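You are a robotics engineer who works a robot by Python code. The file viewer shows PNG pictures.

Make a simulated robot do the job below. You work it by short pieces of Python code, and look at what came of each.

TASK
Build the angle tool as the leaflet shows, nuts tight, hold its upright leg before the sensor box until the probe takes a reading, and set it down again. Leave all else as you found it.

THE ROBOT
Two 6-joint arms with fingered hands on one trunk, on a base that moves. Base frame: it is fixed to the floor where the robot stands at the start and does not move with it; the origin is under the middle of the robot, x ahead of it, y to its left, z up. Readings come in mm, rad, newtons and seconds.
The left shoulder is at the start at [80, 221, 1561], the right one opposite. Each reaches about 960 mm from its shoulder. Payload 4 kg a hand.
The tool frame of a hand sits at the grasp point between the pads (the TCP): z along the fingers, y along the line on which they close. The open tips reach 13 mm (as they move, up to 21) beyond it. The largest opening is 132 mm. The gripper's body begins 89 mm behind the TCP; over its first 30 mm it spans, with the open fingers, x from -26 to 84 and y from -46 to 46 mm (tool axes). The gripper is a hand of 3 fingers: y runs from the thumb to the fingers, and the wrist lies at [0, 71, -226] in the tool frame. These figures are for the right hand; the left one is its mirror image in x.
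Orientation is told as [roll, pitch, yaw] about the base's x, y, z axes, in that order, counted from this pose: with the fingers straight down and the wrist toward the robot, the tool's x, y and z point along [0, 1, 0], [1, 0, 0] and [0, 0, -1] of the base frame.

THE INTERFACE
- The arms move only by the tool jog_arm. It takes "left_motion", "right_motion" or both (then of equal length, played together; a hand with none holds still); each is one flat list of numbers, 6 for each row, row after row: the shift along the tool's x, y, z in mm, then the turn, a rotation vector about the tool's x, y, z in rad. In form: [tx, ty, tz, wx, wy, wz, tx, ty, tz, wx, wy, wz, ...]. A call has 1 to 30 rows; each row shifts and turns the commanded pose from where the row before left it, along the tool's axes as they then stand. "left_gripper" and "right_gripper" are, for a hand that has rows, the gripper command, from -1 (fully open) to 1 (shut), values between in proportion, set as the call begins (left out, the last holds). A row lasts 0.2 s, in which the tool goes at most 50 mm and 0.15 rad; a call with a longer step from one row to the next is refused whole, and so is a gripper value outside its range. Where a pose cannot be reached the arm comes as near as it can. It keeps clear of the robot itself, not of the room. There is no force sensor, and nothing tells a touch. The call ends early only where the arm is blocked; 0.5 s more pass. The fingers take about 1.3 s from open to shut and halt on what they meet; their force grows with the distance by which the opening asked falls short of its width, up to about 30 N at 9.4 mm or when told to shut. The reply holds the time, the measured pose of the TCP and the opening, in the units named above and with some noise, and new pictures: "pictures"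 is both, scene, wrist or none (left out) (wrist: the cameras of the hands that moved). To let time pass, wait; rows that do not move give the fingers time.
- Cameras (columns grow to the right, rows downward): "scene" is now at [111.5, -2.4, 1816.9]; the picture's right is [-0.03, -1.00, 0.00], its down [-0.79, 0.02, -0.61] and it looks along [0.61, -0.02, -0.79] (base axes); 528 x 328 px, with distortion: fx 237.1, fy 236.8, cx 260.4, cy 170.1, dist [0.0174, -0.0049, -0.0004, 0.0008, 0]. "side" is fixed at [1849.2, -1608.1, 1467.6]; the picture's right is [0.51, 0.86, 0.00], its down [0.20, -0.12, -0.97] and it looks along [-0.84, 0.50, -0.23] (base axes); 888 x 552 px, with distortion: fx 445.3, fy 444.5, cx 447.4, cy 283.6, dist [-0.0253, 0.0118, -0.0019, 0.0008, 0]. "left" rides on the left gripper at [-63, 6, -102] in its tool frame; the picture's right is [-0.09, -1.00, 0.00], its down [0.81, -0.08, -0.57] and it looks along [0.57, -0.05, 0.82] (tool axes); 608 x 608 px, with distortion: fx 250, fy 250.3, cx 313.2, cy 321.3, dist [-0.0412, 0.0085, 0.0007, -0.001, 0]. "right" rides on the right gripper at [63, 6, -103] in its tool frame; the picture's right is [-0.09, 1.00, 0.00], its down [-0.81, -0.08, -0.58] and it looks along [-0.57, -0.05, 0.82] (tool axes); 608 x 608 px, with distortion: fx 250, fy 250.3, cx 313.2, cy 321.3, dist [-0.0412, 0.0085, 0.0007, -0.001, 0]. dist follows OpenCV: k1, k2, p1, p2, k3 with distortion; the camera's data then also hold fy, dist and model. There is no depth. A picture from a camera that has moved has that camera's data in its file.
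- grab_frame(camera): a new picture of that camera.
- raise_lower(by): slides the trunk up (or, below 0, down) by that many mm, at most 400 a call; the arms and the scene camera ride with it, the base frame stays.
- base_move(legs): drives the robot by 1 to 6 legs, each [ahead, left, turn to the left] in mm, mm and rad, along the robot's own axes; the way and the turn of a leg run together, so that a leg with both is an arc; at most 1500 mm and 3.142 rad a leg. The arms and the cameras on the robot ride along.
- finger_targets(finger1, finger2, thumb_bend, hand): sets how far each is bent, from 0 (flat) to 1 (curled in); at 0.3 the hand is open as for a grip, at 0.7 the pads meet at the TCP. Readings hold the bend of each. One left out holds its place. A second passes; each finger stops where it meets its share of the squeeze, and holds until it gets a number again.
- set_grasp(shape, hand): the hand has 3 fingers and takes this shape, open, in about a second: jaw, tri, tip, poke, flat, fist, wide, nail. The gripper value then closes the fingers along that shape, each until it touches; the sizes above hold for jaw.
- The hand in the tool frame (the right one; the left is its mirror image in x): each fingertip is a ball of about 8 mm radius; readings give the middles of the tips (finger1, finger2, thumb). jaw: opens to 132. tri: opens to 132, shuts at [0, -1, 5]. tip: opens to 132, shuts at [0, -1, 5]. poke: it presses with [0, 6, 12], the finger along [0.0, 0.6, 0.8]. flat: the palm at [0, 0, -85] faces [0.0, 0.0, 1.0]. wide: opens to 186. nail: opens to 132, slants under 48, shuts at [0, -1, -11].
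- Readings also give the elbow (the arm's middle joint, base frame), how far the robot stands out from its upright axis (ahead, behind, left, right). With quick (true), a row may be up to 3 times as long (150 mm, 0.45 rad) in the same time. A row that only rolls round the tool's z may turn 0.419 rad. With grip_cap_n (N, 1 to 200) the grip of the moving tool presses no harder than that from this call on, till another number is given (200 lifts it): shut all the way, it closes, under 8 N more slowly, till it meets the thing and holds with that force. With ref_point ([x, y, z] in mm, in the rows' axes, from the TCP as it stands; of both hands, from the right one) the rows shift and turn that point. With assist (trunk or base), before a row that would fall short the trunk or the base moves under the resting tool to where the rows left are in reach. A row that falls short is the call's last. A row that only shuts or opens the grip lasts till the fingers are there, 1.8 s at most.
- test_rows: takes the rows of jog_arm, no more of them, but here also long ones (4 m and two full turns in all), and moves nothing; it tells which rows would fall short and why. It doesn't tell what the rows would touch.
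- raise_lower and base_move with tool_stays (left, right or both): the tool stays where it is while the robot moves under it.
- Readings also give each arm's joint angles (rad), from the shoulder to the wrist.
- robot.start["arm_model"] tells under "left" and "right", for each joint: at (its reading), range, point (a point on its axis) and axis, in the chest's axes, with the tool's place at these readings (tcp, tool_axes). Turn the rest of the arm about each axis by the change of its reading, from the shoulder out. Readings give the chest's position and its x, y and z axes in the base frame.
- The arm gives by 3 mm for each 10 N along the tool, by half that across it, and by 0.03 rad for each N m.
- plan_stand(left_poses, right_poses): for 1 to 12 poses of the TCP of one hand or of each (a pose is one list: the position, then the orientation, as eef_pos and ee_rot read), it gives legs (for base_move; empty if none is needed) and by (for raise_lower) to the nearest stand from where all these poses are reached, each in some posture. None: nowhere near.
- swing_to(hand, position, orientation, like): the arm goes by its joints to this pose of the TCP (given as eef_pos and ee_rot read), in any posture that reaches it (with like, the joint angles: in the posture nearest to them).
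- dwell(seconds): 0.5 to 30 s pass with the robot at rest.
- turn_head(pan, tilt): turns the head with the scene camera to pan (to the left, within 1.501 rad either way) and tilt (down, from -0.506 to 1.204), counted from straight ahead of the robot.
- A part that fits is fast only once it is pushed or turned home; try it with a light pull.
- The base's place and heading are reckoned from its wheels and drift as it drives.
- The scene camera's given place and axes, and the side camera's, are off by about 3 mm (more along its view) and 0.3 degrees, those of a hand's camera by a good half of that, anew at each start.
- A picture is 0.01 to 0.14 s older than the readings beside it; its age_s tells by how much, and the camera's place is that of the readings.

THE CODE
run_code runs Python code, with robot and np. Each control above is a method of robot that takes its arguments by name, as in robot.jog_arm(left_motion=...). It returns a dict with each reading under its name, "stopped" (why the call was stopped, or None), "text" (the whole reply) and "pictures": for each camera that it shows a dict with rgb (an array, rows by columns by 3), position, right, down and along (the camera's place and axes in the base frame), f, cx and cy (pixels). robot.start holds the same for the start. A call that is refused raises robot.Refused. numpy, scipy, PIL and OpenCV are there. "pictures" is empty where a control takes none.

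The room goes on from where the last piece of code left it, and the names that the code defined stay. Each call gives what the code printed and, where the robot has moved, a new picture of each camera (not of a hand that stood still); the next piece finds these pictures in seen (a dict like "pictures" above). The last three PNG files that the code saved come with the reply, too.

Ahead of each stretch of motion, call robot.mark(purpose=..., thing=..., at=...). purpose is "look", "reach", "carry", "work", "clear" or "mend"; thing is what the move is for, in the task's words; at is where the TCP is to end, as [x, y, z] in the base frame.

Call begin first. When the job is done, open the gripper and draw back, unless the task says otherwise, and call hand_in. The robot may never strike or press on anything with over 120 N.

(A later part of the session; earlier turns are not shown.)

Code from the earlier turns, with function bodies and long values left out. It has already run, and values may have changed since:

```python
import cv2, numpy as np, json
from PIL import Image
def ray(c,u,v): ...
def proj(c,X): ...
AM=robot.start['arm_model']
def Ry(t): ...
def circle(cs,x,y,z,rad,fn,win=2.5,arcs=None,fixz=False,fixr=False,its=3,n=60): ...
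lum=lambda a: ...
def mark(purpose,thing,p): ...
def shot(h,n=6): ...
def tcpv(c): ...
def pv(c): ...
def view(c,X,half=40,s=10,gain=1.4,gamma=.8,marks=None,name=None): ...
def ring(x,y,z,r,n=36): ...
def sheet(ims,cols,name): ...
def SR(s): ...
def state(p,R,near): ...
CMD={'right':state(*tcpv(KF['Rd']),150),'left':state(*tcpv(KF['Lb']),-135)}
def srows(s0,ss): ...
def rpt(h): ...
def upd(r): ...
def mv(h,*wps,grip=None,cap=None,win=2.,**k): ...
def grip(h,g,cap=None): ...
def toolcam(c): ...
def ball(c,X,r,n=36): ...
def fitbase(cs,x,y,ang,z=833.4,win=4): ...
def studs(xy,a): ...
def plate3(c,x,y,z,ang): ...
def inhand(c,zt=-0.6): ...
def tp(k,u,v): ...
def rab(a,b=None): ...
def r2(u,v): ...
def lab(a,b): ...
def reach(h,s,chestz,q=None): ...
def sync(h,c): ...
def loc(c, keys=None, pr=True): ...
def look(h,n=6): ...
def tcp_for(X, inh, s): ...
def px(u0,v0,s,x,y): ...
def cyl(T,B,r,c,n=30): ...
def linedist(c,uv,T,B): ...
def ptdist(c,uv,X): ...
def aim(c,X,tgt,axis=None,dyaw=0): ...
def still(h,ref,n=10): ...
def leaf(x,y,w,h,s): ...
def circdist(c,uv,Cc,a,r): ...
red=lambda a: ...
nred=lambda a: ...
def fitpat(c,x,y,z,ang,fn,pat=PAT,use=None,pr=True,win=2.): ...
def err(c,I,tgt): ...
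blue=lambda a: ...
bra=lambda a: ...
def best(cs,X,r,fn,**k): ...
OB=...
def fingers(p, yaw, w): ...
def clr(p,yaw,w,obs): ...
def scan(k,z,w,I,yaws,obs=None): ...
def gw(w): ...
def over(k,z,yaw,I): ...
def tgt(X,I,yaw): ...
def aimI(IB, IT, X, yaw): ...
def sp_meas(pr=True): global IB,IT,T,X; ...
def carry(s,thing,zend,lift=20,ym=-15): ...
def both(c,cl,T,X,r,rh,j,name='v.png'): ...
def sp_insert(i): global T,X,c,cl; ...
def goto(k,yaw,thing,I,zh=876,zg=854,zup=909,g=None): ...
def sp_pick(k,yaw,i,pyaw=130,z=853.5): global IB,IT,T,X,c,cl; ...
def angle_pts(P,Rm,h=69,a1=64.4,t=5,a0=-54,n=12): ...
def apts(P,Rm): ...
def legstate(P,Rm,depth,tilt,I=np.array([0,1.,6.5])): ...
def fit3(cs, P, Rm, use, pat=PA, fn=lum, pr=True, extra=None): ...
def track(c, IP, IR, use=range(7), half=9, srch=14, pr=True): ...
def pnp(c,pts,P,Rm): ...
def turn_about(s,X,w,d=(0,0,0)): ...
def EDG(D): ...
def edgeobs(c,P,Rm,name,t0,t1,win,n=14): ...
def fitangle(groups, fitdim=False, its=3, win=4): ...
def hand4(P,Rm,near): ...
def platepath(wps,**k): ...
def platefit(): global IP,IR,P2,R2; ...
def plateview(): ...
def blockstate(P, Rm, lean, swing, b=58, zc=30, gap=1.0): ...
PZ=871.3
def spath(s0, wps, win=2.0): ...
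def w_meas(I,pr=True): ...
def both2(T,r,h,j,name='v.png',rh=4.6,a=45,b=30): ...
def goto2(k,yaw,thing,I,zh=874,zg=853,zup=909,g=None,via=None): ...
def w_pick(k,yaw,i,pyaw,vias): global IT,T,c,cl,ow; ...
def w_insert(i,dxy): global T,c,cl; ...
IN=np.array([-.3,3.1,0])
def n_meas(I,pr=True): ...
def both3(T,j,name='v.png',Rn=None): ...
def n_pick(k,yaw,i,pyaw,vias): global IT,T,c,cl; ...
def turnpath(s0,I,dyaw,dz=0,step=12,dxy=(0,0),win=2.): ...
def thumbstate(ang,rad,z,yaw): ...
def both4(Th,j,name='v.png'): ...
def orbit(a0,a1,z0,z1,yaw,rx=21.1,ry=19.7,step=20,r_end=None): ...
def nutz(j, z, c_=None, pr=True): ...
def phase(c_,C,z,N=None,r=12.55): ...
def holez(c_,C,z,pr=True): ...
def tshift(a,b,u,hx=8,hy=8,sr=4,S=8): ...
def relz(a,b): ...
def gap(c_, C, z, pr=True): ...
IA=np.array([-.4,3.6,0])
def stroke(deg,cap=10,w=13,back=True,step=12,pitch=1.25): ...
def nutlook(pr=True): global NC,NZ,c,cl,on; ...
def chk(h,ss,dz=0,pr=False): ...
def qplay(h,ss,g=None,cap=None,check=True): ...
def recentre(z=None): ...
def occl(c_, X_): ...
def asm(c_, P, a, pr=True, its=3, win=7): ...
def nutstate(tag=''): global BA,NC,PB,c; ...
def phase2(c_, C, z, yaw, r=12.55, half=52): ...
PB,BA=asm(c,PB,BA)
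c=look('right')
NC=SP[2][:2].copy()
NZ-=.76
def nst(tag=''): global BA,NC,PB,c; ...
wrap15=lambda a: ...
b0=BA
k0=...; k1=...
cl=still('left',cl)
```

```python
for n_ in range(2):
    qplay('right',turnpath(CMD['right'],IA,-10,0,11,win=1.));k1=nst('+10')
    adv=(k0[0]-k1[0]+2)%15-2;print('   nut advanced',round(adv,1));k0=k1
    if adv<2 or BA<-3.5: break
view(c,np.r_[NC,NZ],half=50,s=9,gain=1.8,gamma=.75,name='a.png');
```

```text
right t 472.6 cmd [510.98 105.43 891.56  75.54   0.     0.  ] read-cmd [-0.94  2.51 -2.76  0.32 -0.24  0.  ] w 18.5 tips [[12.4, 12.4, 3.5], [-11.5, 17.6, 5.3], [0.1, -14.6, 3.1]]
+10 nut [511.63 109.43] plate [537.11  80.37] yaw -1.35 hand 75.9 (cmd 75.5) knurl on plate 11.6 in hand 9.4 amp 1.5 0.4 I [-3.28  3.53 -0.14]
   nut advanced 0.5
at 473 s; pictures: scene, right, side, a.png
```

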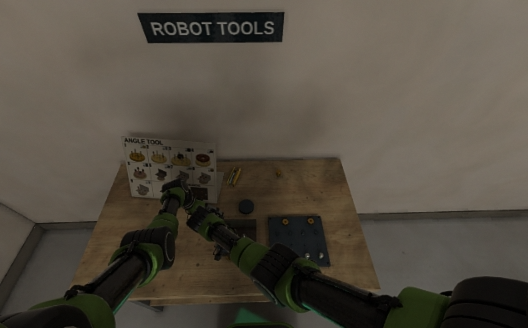

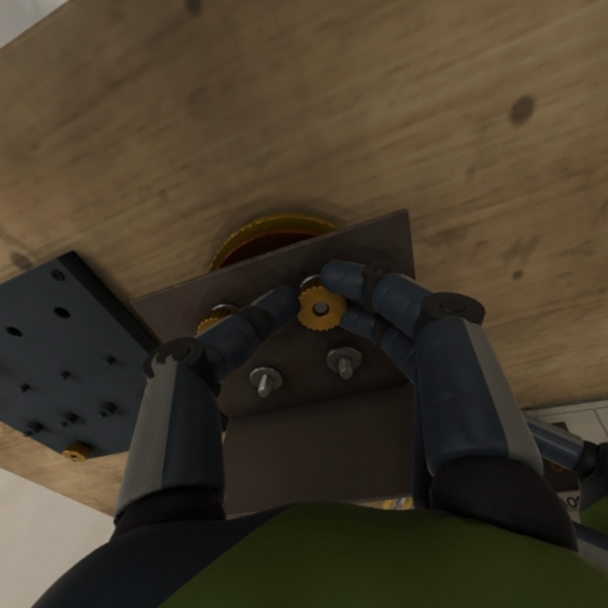

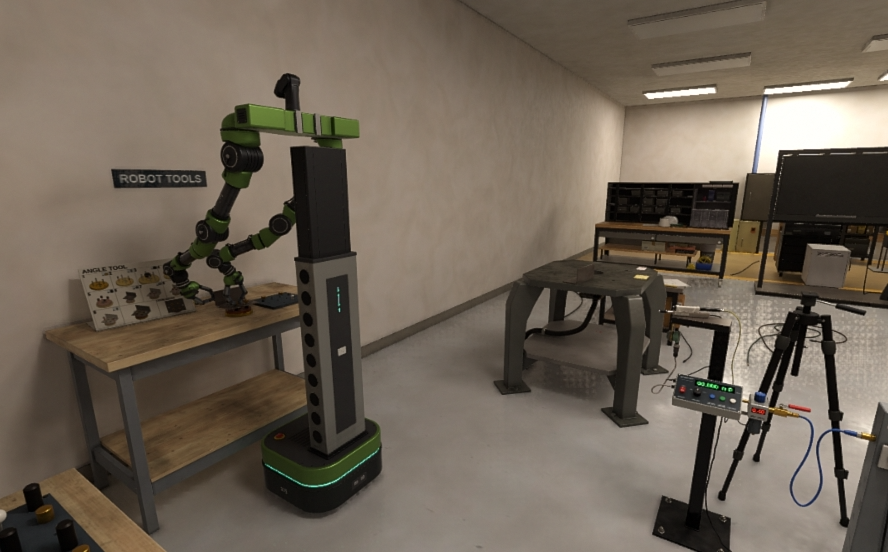

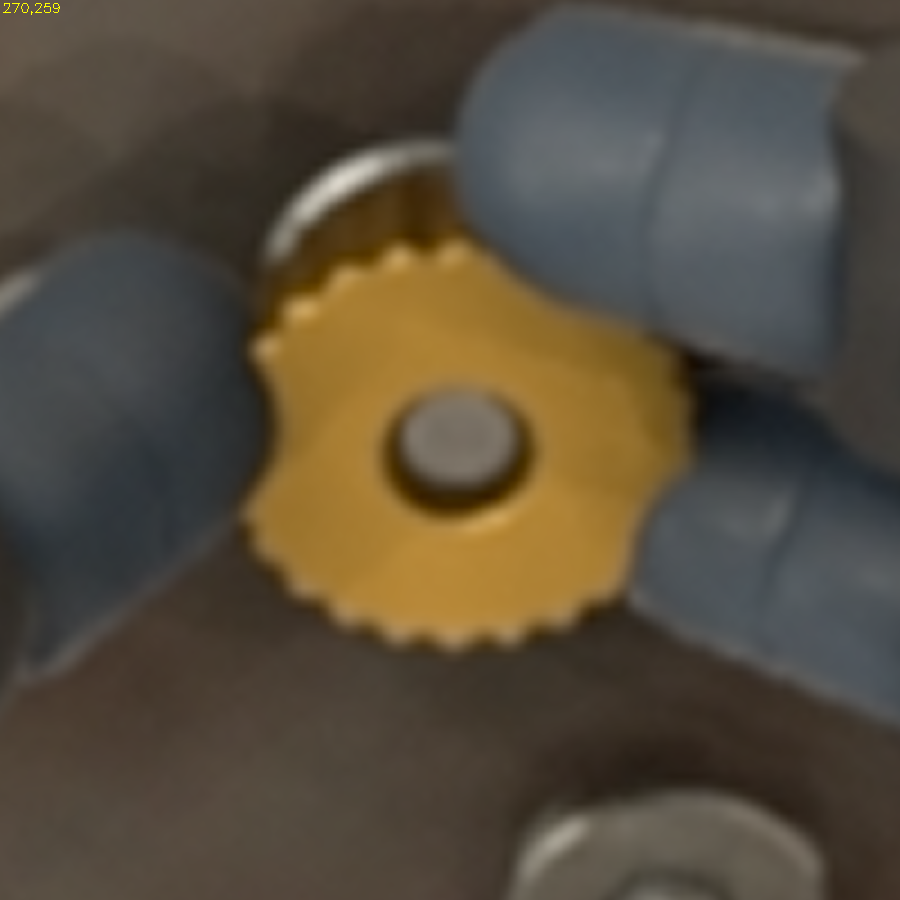

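```python
NC2=NC.copy();mark('clear','knurled nut',[*NC,908])
grip('right',gw(33));c=look('right');sync('right',c);CMD['right'][4:]=0
PB,BA=asm(c,PB,BA);SP=[s_+[0,0,888.2] for s_ in studs(PB[:2],BA)];print(SP,NC2)
sheet([view(c,np.r_[SP[j][:2],890.3],half=30,s=14,gain=1.8,gamma=.75) for j in (2,3)],2,'a.png')
for j in (2,3): print(j,circle(c,*SP[j][:2],890.3,12.6,bra,fixz=True,win=2.5))
```

```text
right t 473.8 cmd [510.98 105.43 891.56  75.54   0.     0.  ] read-cmd [ 0.39  0.99  0.34 -0.25 -0.22 -0.18] w 33.3 tips [[12.1, 25.6, 4.5], [-11.8, 24.7, 5.2], [-0.6, -25.4, 4.3]]
loc n 347 err [0.04 0.07] sd [0.09 0.18 0.07 0.88 0.5  0.22]
vis right [509.56 105.57 891.45] [-0.09  0.2  75.3 ] d [-1.42 -0.3   0.72  1.33 -0.33  0.29]
plate [537.11  80.5  871.3 ] yaw -1.31 n 25 res 0.21
[array([563.74, 107.9 , 888.2 ]), array([562.46,  51.91, 888.2 ]), array([511.76, 109.09, 888.2 ]), array([510.47,  53.11, 888.2 ])] [511.63 109.43]
2 [511.95 109.37 890.3   12.65   0.07  60.  ]
3 [510.86  54.3  890.3   12.97   0.22  29.  ]
at 474 s; pictures: scene, right, side, a.png
```

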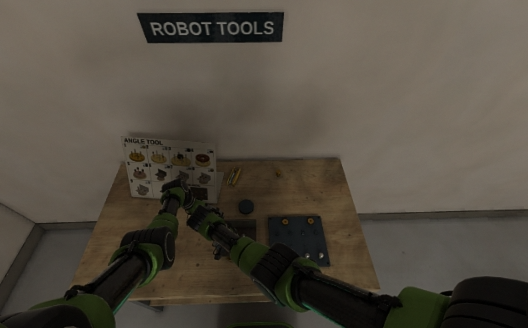

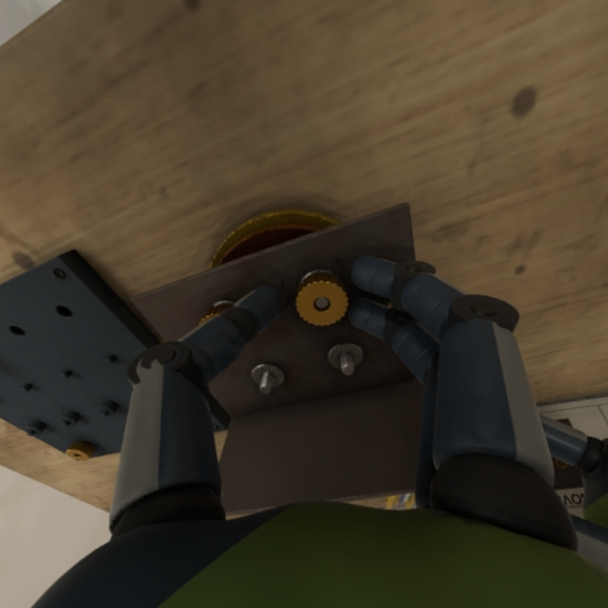

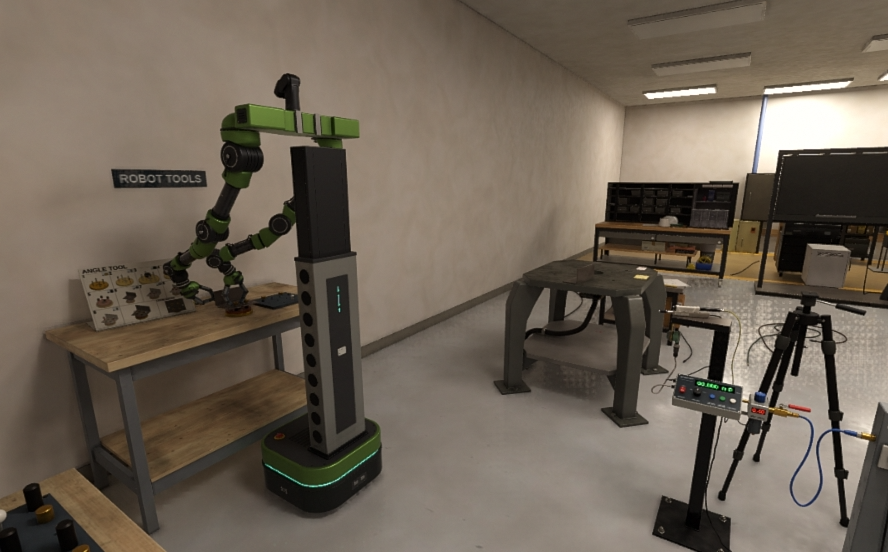

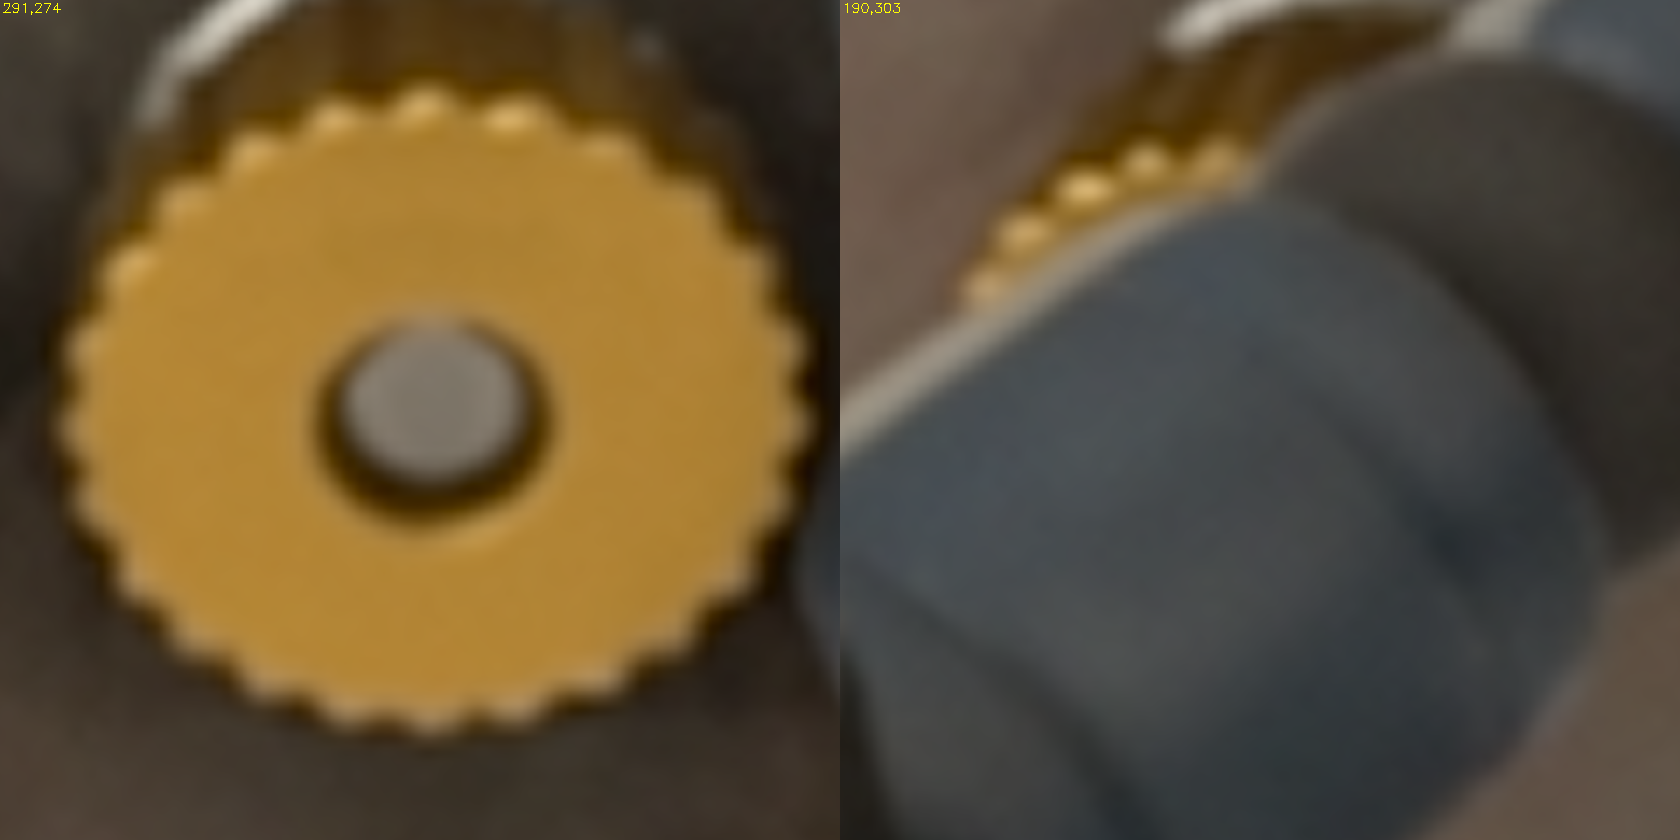

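```python
cN2=c;NC=np.array([510.7,53.4]);NZ=890.3;s=tgt([*NC,NZ+1.3],IA,135);mark('reach','knurled nut',s[:3])
mv('right',dict(z=910,v=16),dict(p=s+[0,0,18.5,0,0,0],v=25),dict(p=s,v=10))
nst('open');cl=still('left',cl);gap(cl,NC,NZ);gap(cl,NC2,NZ)
sheet([view(cN2,np.r_[NC2,890.3],half=30,s=14,gain=1.8,gamma=.75),view(c,np.r_[NC,890.3],half=30,s=14,gain=1.8,gamma=.75)],2,'a.png');
```

```text
right t 476.9 cmd [512.96  50.57 891.6  135.     0.     0.  ] read-cmd [ 1.92 -0.42 -0.5   0.22 -0.24  0.16] w 32.7 tips [[12.4, 24.5, 5.9], [-11.8, 23.4, 5.0], [-0.6, -25.4, 4.3]]
open nut [511.    52.99] plate [537.18  80.54] yaw -1.26 hand 135.2 (cmd 135.0) knurl on plate 10.2 in hand 8.7 amp 1.5 0.4 I [0.77 4.03 1.54]
nut top 889.87 washer 874.30  above washer 15.57 x 511.6
code161:6: RuntimeWarning: invalid value encountered in divide
  U=u+sc*(gx[...,None]*n_+gy[...,None]*a);f=map_coordinates(im,[U[...,1],U[...,0]],order=3);lo,hi=f.min(),np.percentile(f,70);w=np.clip(lo+.6*(hi-lo)-f,0,None);u=(U*w[...,None]).sum((0,1))/w.sum()
numpy/_core/fromnumeric.py:3860: RuntimeWarning: Mean of empty slice.
  return _methods._mean(a, axis=axis, dtype=dtype,
numpy/_core/_methods.py:144: RuntimeWarning: invalid value encountered in scalar divide
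  ret = ret.dtype.type(ret / rcount)
nut top nan washer nan  above washer nan x nan
at 477 s; pictures: scene, right, side, a.png
```

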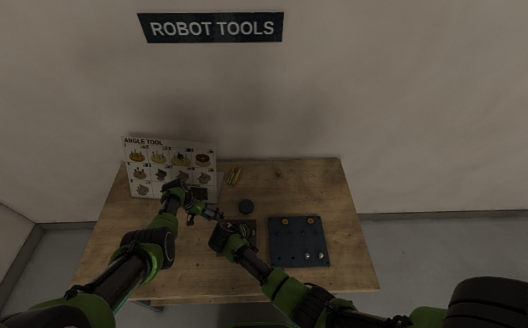

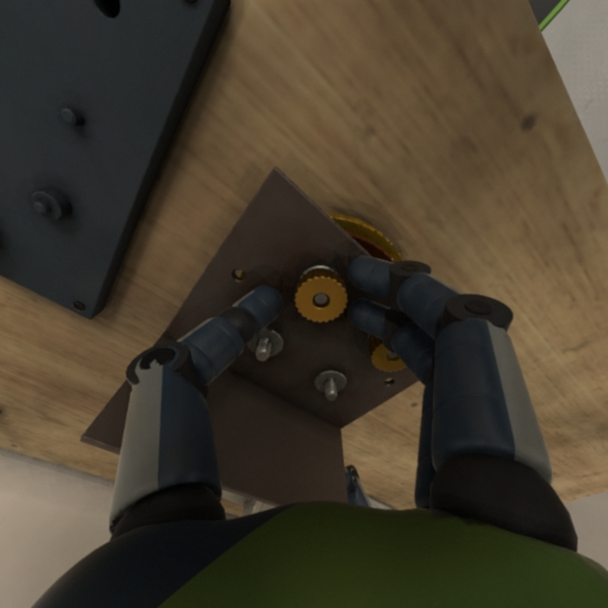

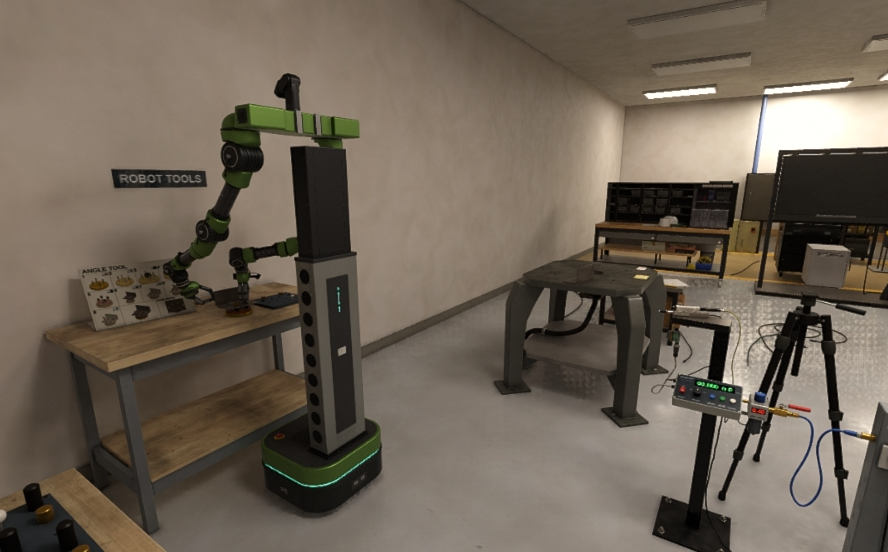

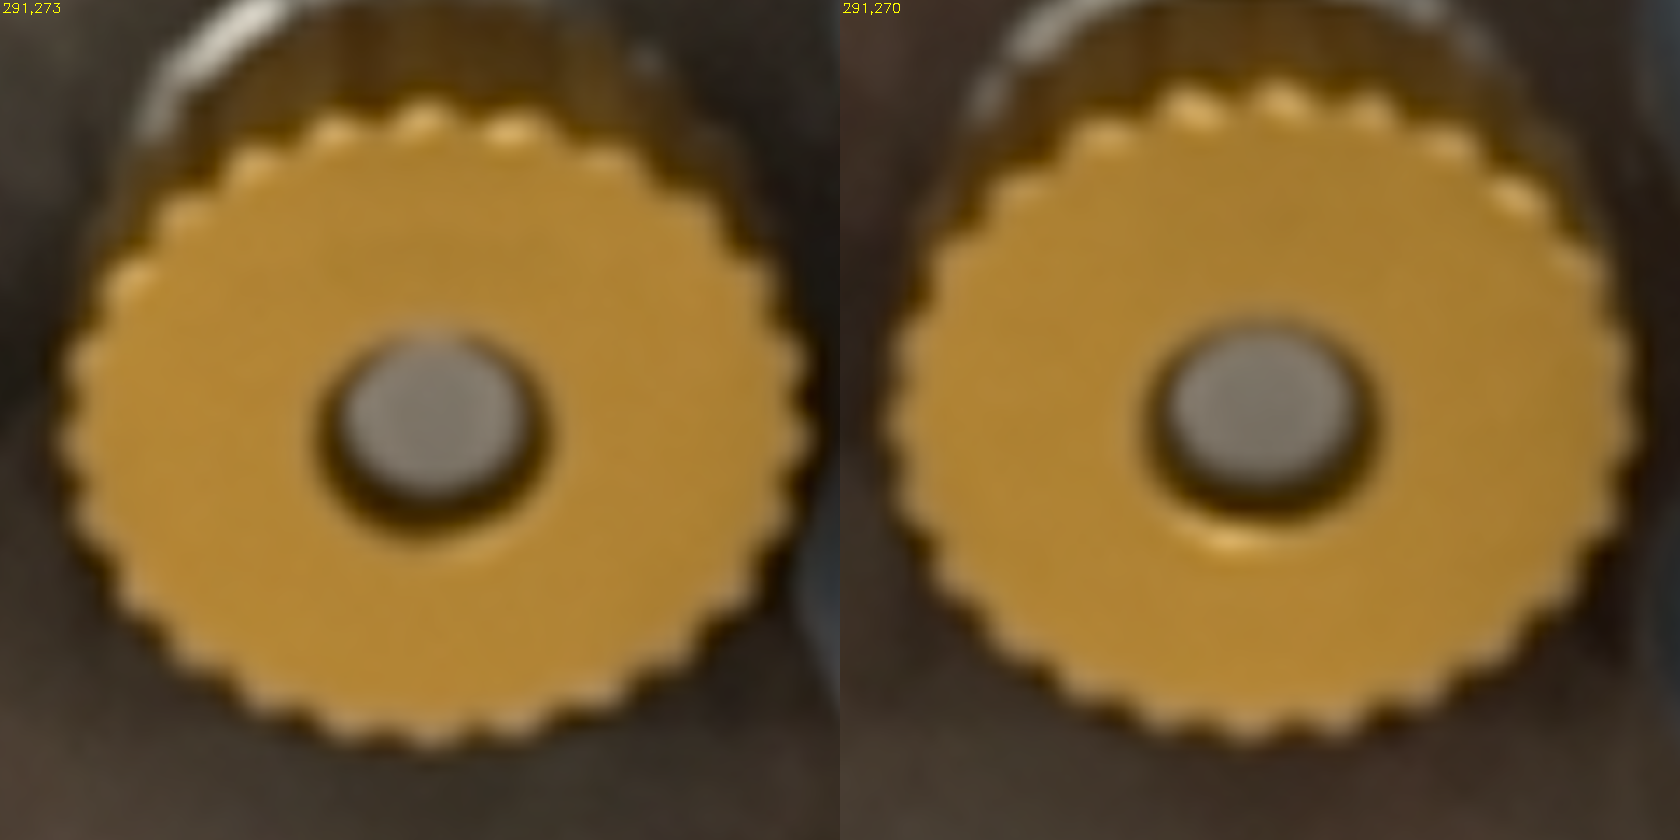

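```python
mark('work','knurled nut',[*NC,891.5]);recentre();grip('right',gw(6),200);k0=nst('firm')
for n_ in range(8):
    qplay('right',turnpath(CMD['right'],IA,-11,0,11,win=1.));k1=nst('+11')
    adv=(k0[0]-k1[0]+2.5)%15-2.5;print('   nut advanced',round(adv,1));k0=k1
    if (adv<2.5 and n_>0) or BA<-3.5: break
```

```text
right t 477.6 cmd [513.27  50.18 891.6  135.24   0.     0.  ] read-cmd [ 1.27  0.39 -1.6  -0.02 -0.24  0.16] w 32.7 tips [[12.4, 24.5, 5.9], [-11.8, 23.4, 5.0], [-0.6, -25.4, 4.3]]
right t 479.4 cmd [513.27  50.18 891.6  135.24   0.     0.  ] read-cmd [-0.53  0.   -2.4  -0.02 -0.16  0.24] w 21.1 tips [[12.1, 14.6, 4.0], [-12.6, 17.3, 4.5], [-0.1, -14.8, 1.8]]
firm nut [510.99  53.02] plate [537.08  80.56] yaw -1.26 hand 135.2 (cmd 135.2) knurl on plate 10.0 in hand 8.5 amp 1.3 0.6 I [-0.8   3.89 -0.6 ]
right t 480.4 cmd [512.69  49.79 891.6  124.24   0.     0.  ] read-cmd [-0.96 -0.21 -2.3   0.09 -0.27  0.09] w 19.4 tips [[11.6, 12.6, 4.0], [-11.9, 18.3, 5.8], [-0.1, -14.8, 1.8]]
+11 nut [510.95  53.09] plate [537.4   80.49] yaw -1.52 hand 124.4 (cmd 124.2) knurl on plate 9.6 in hand 3.7 amp 1.6 0.6 I [-2.35  3.53  0.17]
   nut advanced 0.3
right t 481.4 cmd [512.05  49.53 891.6  113.24   0.     0.  ] read-cmd [-2.15 -1.23 -0.3  -0.08 -0.21  0.35] w 18.7 tips [[12.0, 9.5, 3.1], [-11.5, 19.7, 4.5], [-0.1, -14.8, 1.8]]
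+11 nut [511.37  53.32] plate [537.37  80.9 ] yaw -1.03 hand 113.3 (cmd 113.2) knurl on plate 8.8 in hand 14.5 amp 1.4 0.4 I [-4.67  3.7   0.67]
   nut advanced 0.8
at 481 s; pictures: scene, right, side
```

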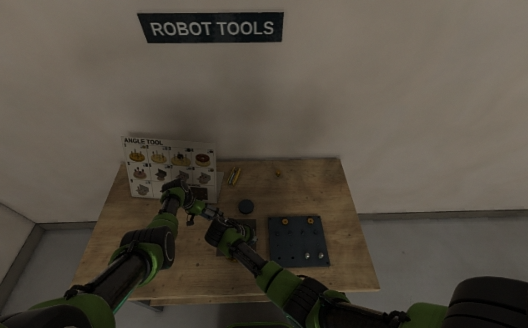

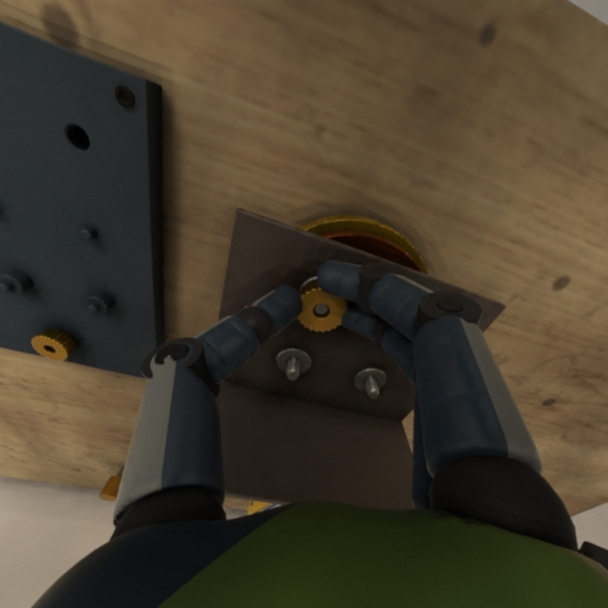

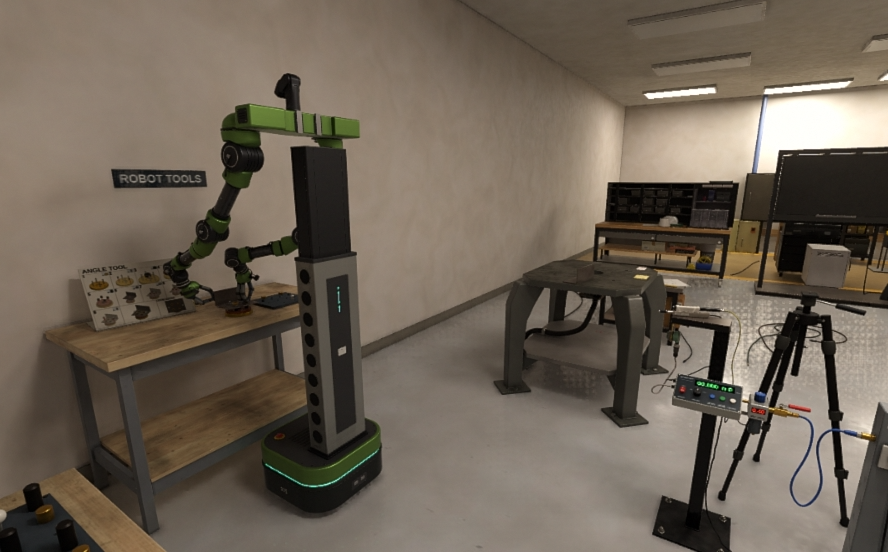

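```python
def fsph(w):
    o=[]
    for x,sg,r in((12,1,8),(-12,1,8),(0,-1,9)):
        y0=w/2+r;yk=max(43+w*.2,y0)
        for t in np.linspace(0,1,10): o.append([x-.3,sg*(y0+(yk-y0)*t)+1.5,6.7-45*t,r+3*t])
        for t in np.linspace(0,1,8)[1:]: o.append([x-.3,sg*(yk+(34-yk)*t)+1.5,-38.3-52*t,r+3])
    return np.array(o)
def leanR(yaw,lean): return SR([0,0,0,yaw,0,0])@Ry(np.radians(-lean))
print('wrist dir for yaw90 lean15',leanR(90,15)@[0,0,-1])
IG=np.array([-.4,3.5,5.6])   # middle of the knurl in the tool frame
def legclr(yaw,lean,w,xl=40.5,zn=886):
    R=leanR(yaw,lean);F=fsph(w);P_=(F[:,:3]-IG)@R.T;P_[:,2]+=zn
    dx=np.maximum(xl-P_[:,0],0);dz=np.maximum(P_[:,2]-941,0);return (np.hypot(dx,dz)-F[:,3]).min()
for lean in (0,10,15,20,25):
    for w in (19.5,27):
        ys=np.arange(20,170);ok=[y for y in ys if legclr(y,lean,w)>3];print(lean,w,ok[0],ok[-1],ok[-1]-ok[0])
cl=still('left',cl);p,R=tcpv(c)
def drawsph(c_,p,R,w,s=2,gain=2):
    im=cv2.resize(np.clip(255*(np.clip(c_['f32']*gain,0,None)/255)**.75,0,255).astype(np.uint8),None,fx=s,fy=s,interpolation=cv2.INTER_CUBIC)
    for f in fsph(w)[[0,3,6,9,12,16,17,20,23,26,29,33,34,37,40,43,46,50]]:
        X_=p+R@f[:3];d=X_-c_['position'];d/=np.linalg.norm(d);a=np.cross(d,[0,0,1.]);a/=np.linalg.norm(a);b=np.cross(d,a);t=np.linspace(0,6.28,40)
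        for u,v in proj(c_,X_+f[3]*(np.cos(t)[:,None]*a+np.sin(t)[:,None]*b)): cv2.circle(im,(int(u*s+s/2),int(v*s+s/2)),1,(0,255,255),-1)
    return im
Image.fromarray(drawsph(cl,p,R,19)[:700,:1000]).save('a.png');Image.fromarray(drawsph(cN2,*tcpv(cN2),33)[400:,:]).save('b.png')
```

```text
wrist dir for yaw90 lean15 [-0.26  0.    0.97]
0 19.5 71 121 50
0 27 71 120 49
10 19.5 60 129 69
10 27 61 128 67
15 19.5 54 133 79
15 27 56 132 76
20 19.5 50 137 87
20 27 51 135 84
25 19.5 45 140 95
25 27 47 138 91
at 481 s; pictures: a.png, b.png
```

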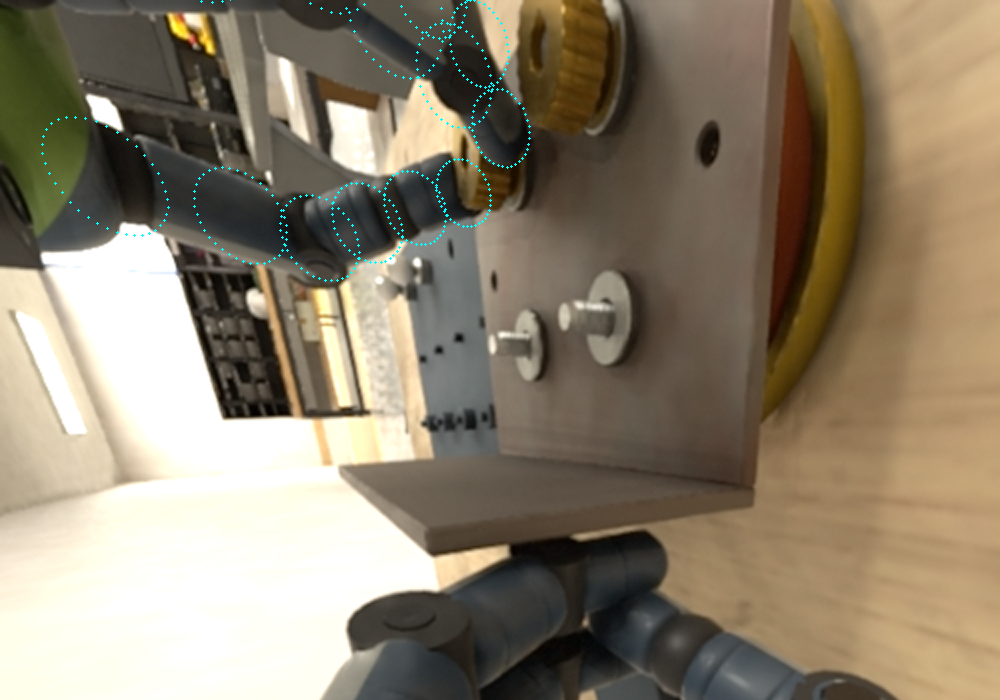

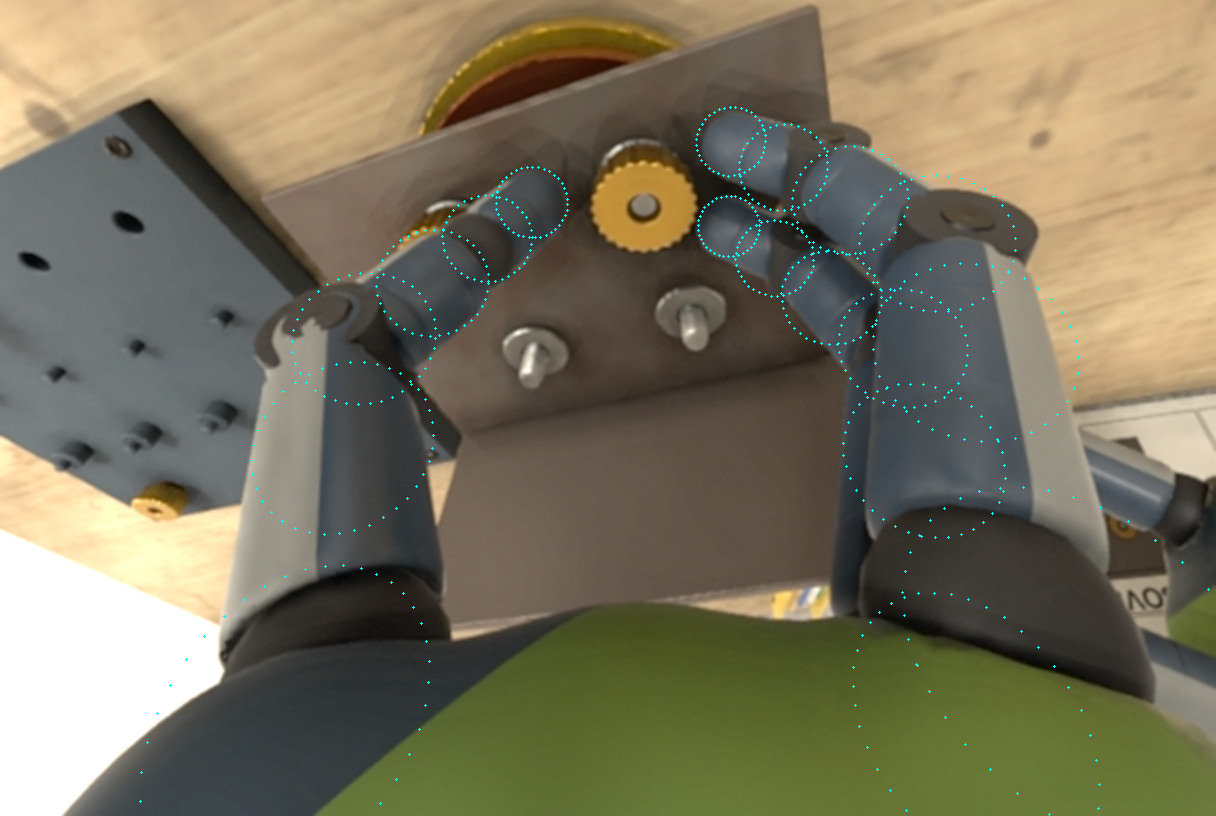

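```python
t=inhand(cN2);F_=np.array([1,-1,-1.])
def onx(t,u,v,x):
    o,d=ray(t,u,v);return (o+d*(x-o[0])/d[0])*F_
for x in (9,11,13): print('thumb',x,onx(t,160,357.5,x),'edge',onx(t,127,372,x),onx(t,192,350,x),onx(t,165,340,x))
for x in (21,23,25): print('f1',x,onx(t,484,307.5,x),'edge',onx(t,517,316,x),onx(t,452,305,x),onx(t,480,294,x))
# triangulate the thumb knuckle's far face from the side view
p,R=tcpv(c);o,d=ray(cl,325/2,266/2);ot,dt=R.T@(o-p),R.T@d
for x in (-9,-11,-13): print(x,ot+dt*(x-ot[0])/dt[0])
view(cl,p+R@[0,-48,-35],half=45,s=10,gain=2.5,gamma=.7,name='a.png');
```

```text
thumb 9 [  9.   -51.01 -42.08] edge [  9.   -59.24 -48.08] [  9.   -40.75 -39.32] [  9.   -54.07 -32.45]
thumb 11 [ 11.   -48.86 -44.39] edge [ 11.   -56.79 -50.16] [ 11.   -39.   -41.73] [ 11.   -51.81 -35.12]
thumb 13 [ 13.   -46.71 -46.7 ] edge [ 13.   -54.33 -52.24] [ 13.   -37.24 -44.14] [ 13.   -49.55 -37.79]
f1 21 [ 21.    50.75 -44.54] edge [ 21.    56.77 -49.63] [ 21.    42.81 -42.03] [ 21.    53.61 -37.18]
f1 23 [ 23.    48.57 -47.4 ] edge [ 23.    54.3  -52.25] [ 23.    41.01 -45.02] [ 23.   51.3 -40.4]
f1 25 [ 25.    46.39 -50.26] edge [ 25.    51.82 -54.86] [ 25.    39.22 -48.  ] [ 25.    48.98 -43.62]
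-9 [ -9.   -46.89 -38.88]
-11 [-11.   -44.22 -39.27]
-13 [-13.   -41.55 -39.67]
at 481 s; pictures: a.png
```

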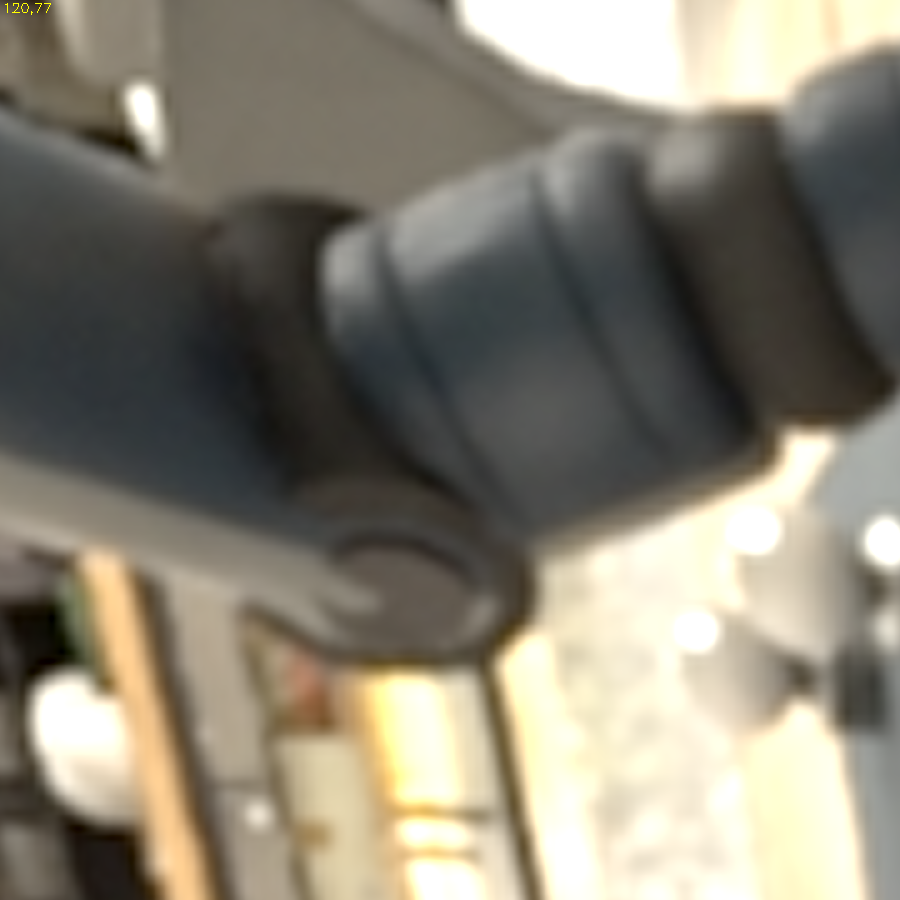

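```python
def kn(w):
    yk=42+w*.21;t=np.linspace(0,6.28,24);o=[]
    for x,sg in((12,1),(-12,1),(0,-1)):
        for dx in(-10.5,10.5): o.append(np.c_[np.full(24,x+dx),sg*yk+10*np.cos(t),-42+10*np.sin(t),np.zeros(24)])
    return np.vstack(o+[fsph(w)])
def legclr(yaw,lean,w,xl=40.5,zn=886):
    R=leanR(yaw,lean);F=kn(w);P_=(F[:,:3]-IG)@R.T;P_[:,2]+=zn
    dx=np.maximum(xl-P_[:,0],0);dz=np.maximum(P_[:,2]-941,0);a=(np.hypot(dx,dz)-F[:,3]).min()
    b=min((np.hypot(np.maximum(np.hypot(P_[:,0]-x,P_[:,1]-y)-12.6,0),np.maximum(P_[:,2]-890.5,0))-F[:,3]).min() for x,y in((-52,0),(0,56),(0,-56),(-52,56),(-52,-56)))
    return a,b,(P_[:,2]-F[:,3]).min()-871.3
for lean in (0,12,15,18,21):
    ys=np.arange(20,170);ok=[y for y in ys if min(legclr(y,lean,19.5)[0],legclr(y,lean,28)[0])>2.5];print(lean,ok[0],ok[-1],ok[-1]-ok[0],'nuts',round(min(legclr(y,lean,28)[1] for y in ok),1),'plate',round(legclr(90,lean,20)[2],1))
def lst(C,zn,yaw,lean,I=IG):
    R=leanR(yaw,lean);return state(np.r_[C[:2],zn]-R@I,R,yaw)
for cz in (1565,1540,1520):
    for j in (0,1):
        print(cz,j,[(y,l,round(reach('right',lst(SP[j],888,y,l),cz)[1],1),reach('right',lst(SP[j],888,y,l),cz)[0][3].round(2)) for y,l in((55,18),(95,18),(132,18),(75,0),(117,0))])
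    for k in('nutB','nutA'): print(cz,k,[(y,round(reach('right',over(k,852,y,IN),cz)[1],1),reach('right',over(k,852,y,IN),cz)[0][3].round(2)) for y in(90,110,130)])
```

```text
0 72 118 46 nuts 3.6 plate 4.6
12 60 128 68 nuts 3.3 plate 3.1
15 57 130 73 nuts 3.1 plate 2.5
18 54 132 78 nuts 2.6 plate 1.9
21 51 134 83 nuts 1.6 plate 1.3
1565 0 [(55, 18, np.float64(14.7), np.float64(0.58)), (95, 18, np.float64(0.0), np.float64(0.84)), (132, 18, np.float64(0.0), np.float64(1.15)), (75, 0, np.float64(11.0), np.float64(0.42)), (117, 0, np.float64(0.0), np.float64(0.67))]
1565 1 [(55, 18, np.float64(0.0), np.float64(0.65)), (95, 18, np.float64(0.0), np.float64(1.07)), (132, 18, np.float64(0.0), np.float64(1.3)), (75, 0, np.float64(0.0), np.float64(0.66)), (117, 0, np.float64(0.0), np.float64(0.95))]
1565 nutB [(90, np.float64(0.0), np.float64(0.68)), (110, np.float64(0.0), np.float64(0.85)), (130, np.float64(0.0), np.float64(0.98))]
1565 nutA [(90, np.float64(0.0), np.float64(0.85)), (110, np.float64(0.0), np.float64(0.98)), (130, np.float64(0.0), np.float64(1.08))]
1540 0 [(55, 18, np.float64(0.0), np.float64(0.28)), (95, 18, np.float64(0.0), np.float64(0.97)), (132, 18, np.float64(0.0), np.float64(1.25)), (75, 0, np.float64(0.0), np.float64(0.41)), (117, 0, np.float64(0.0), np.float64(0.83))]
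1540 1 [(55, 18, np.float64(0.0), np.float64(0.82)), (95, 18, np.float64(0.0), np.float64(1.18)), (132, 18, np.float64(0.0), np.float64(1.4)), (75, 0, np.float64(0.0), np.float64(0.83)), (117, 0, np.float64(0.0), np.float64(1.07))]
1540 nutB [(90, np.float64(0.0), np.float64(0.85)), (110, np.float64(0.0), np.float64(0.99)), (130, np.float64(0.0), np.float64(1.1))]
1540 nutA [(90, np.float64(0.0), np.float64(0.99)), (110, np.float64(0.0), np.float64(1.1)), (130, np.float64(0.0), np.float64(1.19))]
1520 0 [(55, 18, np.float64(0.0), np.float64(0.58)), (95, 18, np.float64(0.0), np.float64(1.06)), (132, 18, np.float64(0.0), np.float64(1.32)), (75, 0, np.float64(0.0), np.float64(0.62)), (117, 0, np.float64(0.0), np.float64(0.93))]
1520 1 [(55, 18, np.float64(11.0), np.float64(0.92)), (95, 18, np.float64(0.0), np.float64(1.26)), (132, 18, np.float64(0.0), np.float64(1.47)), (75, 0, np.float64(0.0), np.float64(0.93)), (117, 0, np.float64(0.0), np.float64(1.15))]
1520 nutB [(90, np.float64(0.0), np.float64(0.96)), (110, np.float64(0.0), np.float64(1.08)), (130, np.float64(0.0), np.float64(1.19))]
1520 nutA [(90, np.float64(0.0), np.float64(1.08)), (110, np.float64(0.0), np.float64(1.19)), (130, np.float64(0.0), np.float64(1.27))]
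at 481 s; pictures: none, as the robot has not moved
```

```python
rg=np.array(AM['right']['range']);print(rg.round(2).tolist())
for cz in (1565,1550,1535,1525,1515):
  for j in (0,1):
    out=[]
    for y,l in((56,17),(65,17),(80,17),(131,17),(72,0)):
        q,e_=reach('right',lst(SP[j],888,y,l),cz);out.append('%d/%d e%.0f el%.2f w%.2f %.2f'%(y,l,e_,q[3],q[4],q[5]))
    print(cz,j,' | '.join(out))
```

```text
[[-1.87, 1.87], [-1.15, 2.16], [0.0, 0.0], [0.03, 2.57], [-2.86, 2.86], [-2.01, 2.01], [-3.0, 3.0]]
1565 0 56/17 e16 el0.43 w-0.33 -1.80 | 65/17 e5 el0.18 w-0.41 -1.63 | 80/17 e0 el0.62 w-0.56 -1.71 | 131/17 e0 el1.13 w-0.76 -1.28 | 72/0 e15 el0.43 w-0.32 -1.77
1565 1 56/17 e0 el0.66 w-0.38 -1.86 | 65/17 e0 el0.77 w-0.47 -1.85 | 80/17 e0 el0.93 w-0.60 -1.78 | 131/17 e0 el1.29 w-0.75 -1.25 | 72/0 e0 el0.64 w-0.38 -1.82
1550 0 56/17 e4 el0.05 w-0.32 -1.62 | 65/17 e0 el0.47 w-0.42 -1.78 | 80/17 e0 el0.73 w-0.56 -1.77 | 131/17 e0 el1.19 w-0.75 -1.31 | 72/0 e4 el0.37 w-0.33 -1.75
1550 1 56/17 e0 el0.77 w-0.39 -1.93 | 65/17 e0 el0.86 w-0.48 -1.91 | 80/17 e0 el1.01 w-0.61 -1.82 | 131/17 e0 el1.35 w-0.74 -1.28 | 72/0 e0 el0.75 w-0.38 -1.89
1535 0 56/17 e0 el0.44 w-0.34 -1.84 | 65/17 e0 el0.62 w-0.43 -1.87 | 80/17 e0 el0.83 w-0.57 -1.83 | 131/17 e0 el1.25 w-0.74 -1.35 | 72/0 e0 el0.45 w-0.33 -1.81
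1535 1 56/17 e0 el0.86 w-0.40 -1.99 | 65/17 e0 el0.94 w-0.49 -1.96 | 80/17 e0 el1.07 w-0.62 -1.87 | 131/17 e0 el1.40 w-0.73 -1.32 | 72/0 e0 el0.84 w-0.39 -1.95
1525 0 56/17 e0 el0.55 w-0.34 -1.91 | 65/17 e0 el0.70 w-0.44 -1.91 | 80/17 e0 el0.88 w-0.58 -1.86 | 131/17 e0 el1.29 w-0.74 -1.37 | 72/0 e0 el0.56 w-0.34 -1.87
1525 1 56/17 e5 el0.91 w-0.41 -2.01 | 65/17 e0 el0.99 w-0.50 -1.99 | 80/17 e0 el1.12 w-0.62 -1.89 | 131/17 e0 el1.44 w-0.72 -1.34 | 72/0 e0 el0.89 w-0.40 -1.98
1515 0 56/17 e0 el0.64 w-0.35 -1.96 | 65/17 e0 el0.76 w-0.45 -1.95 | 80/17 e0 el0.93 w-0.58 -1.89 | 131/17 e0 el1.32 w-0.74 -1.40 | 72/0 e0 el0.64 w-0.34 -1.92
1515 1 56/17 e16 el0.96 w-0.42 -2.01 | 65/17 e4 el1.03 w-0.51 -2.01 | 80/17 e0 el1.16 w-0.63 -1.92 | 131/17 e0 el1.47 w-0.72 -1.36 | 72/0 e2 el0.94 w-0.41 -2.01
at 481 s; pictures: none, as the robot has not moved
```

```python
NC3=NC.copy();mark('clear','knurled nut',[*NC,909]);grip('right',gw(33))
c=look('right');sync('right',c);CMD['right'][4:]=0;PB,BA=asm(c,PB,BA);SP=[s_+[0,0,888.2] for s_ in studs(PB[:2],BA)]
scan('nutB',852.4,33,IN,range(90,150,10))
goto2('nutB',113,'knurled nut',IN,zup=910,via=[528,-40,910,113,0,0])
c=look('right');k='nutB';on=circle(c,*OB[k][:2],850.8,12.8,bra,fixz=True,win=4);on=circle(c,*on[:2],850.8,12.8,bra,fixz=True,win=1.5);print(on)
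view(c,on[:3],half=70,s=7,gain=1.8,gamma=.75,marks=[ring(*on[:4])],name='a.png');
```

```text
right t 483.7 cmd [512.05  49.53 891.6  113.24   0.     0.  ] read-cmd [ 0.55 -0.87 -0.1  -0.02 -0.31 -0.01] w 33.2 tips [[11.3, 24.0, 5.3], [-11.5, 25.2, 5.8], [-0.4, -25.3, 3.9]]
loc n 302 err [0.03 0.08] sd [0.1  0.07 0.09 0.33 0.5  0.19]
vis right [510.94  48.82 891.05] [  0.12   0.35 113.2 ] d [ 0.31 -0.79 -0.36  0.63  1.14  0.84]
plate [537.65  80.9  871.3 ] yaw -0.86 n 15 res 0.11
nutB 852.4 33 90:24.5 100:20.8 110:18.1 120:16.9 130:17.6 140:18.1
right t 486.1 cmd [ 634.54 -132.27  874.    113.      0.      0.  ] read-cmd [ 0.72 -0.75  1.2   0.22 -0.31 -0.01] w 33.6 tips [[11.3, 24.0, 5.3], [-11.5, 24.3, 5.3], [-0.4, -25.3, 3.9]]
loc n 292 err [0.05 0.11] sd [0.06 0.1  0.08 0.22 0.3  0.26]
vis right [ 634.12 -132.77  875.47] [  0.12   0.29 113.19] d [ 0.62 -1.45  0.27 -0.31 -0.25 -0.16]
[ 633.81 -129.03  850.8    12.82    0.07   60.  ]
at 486 s; pictures: scene, right, side, a.png
```

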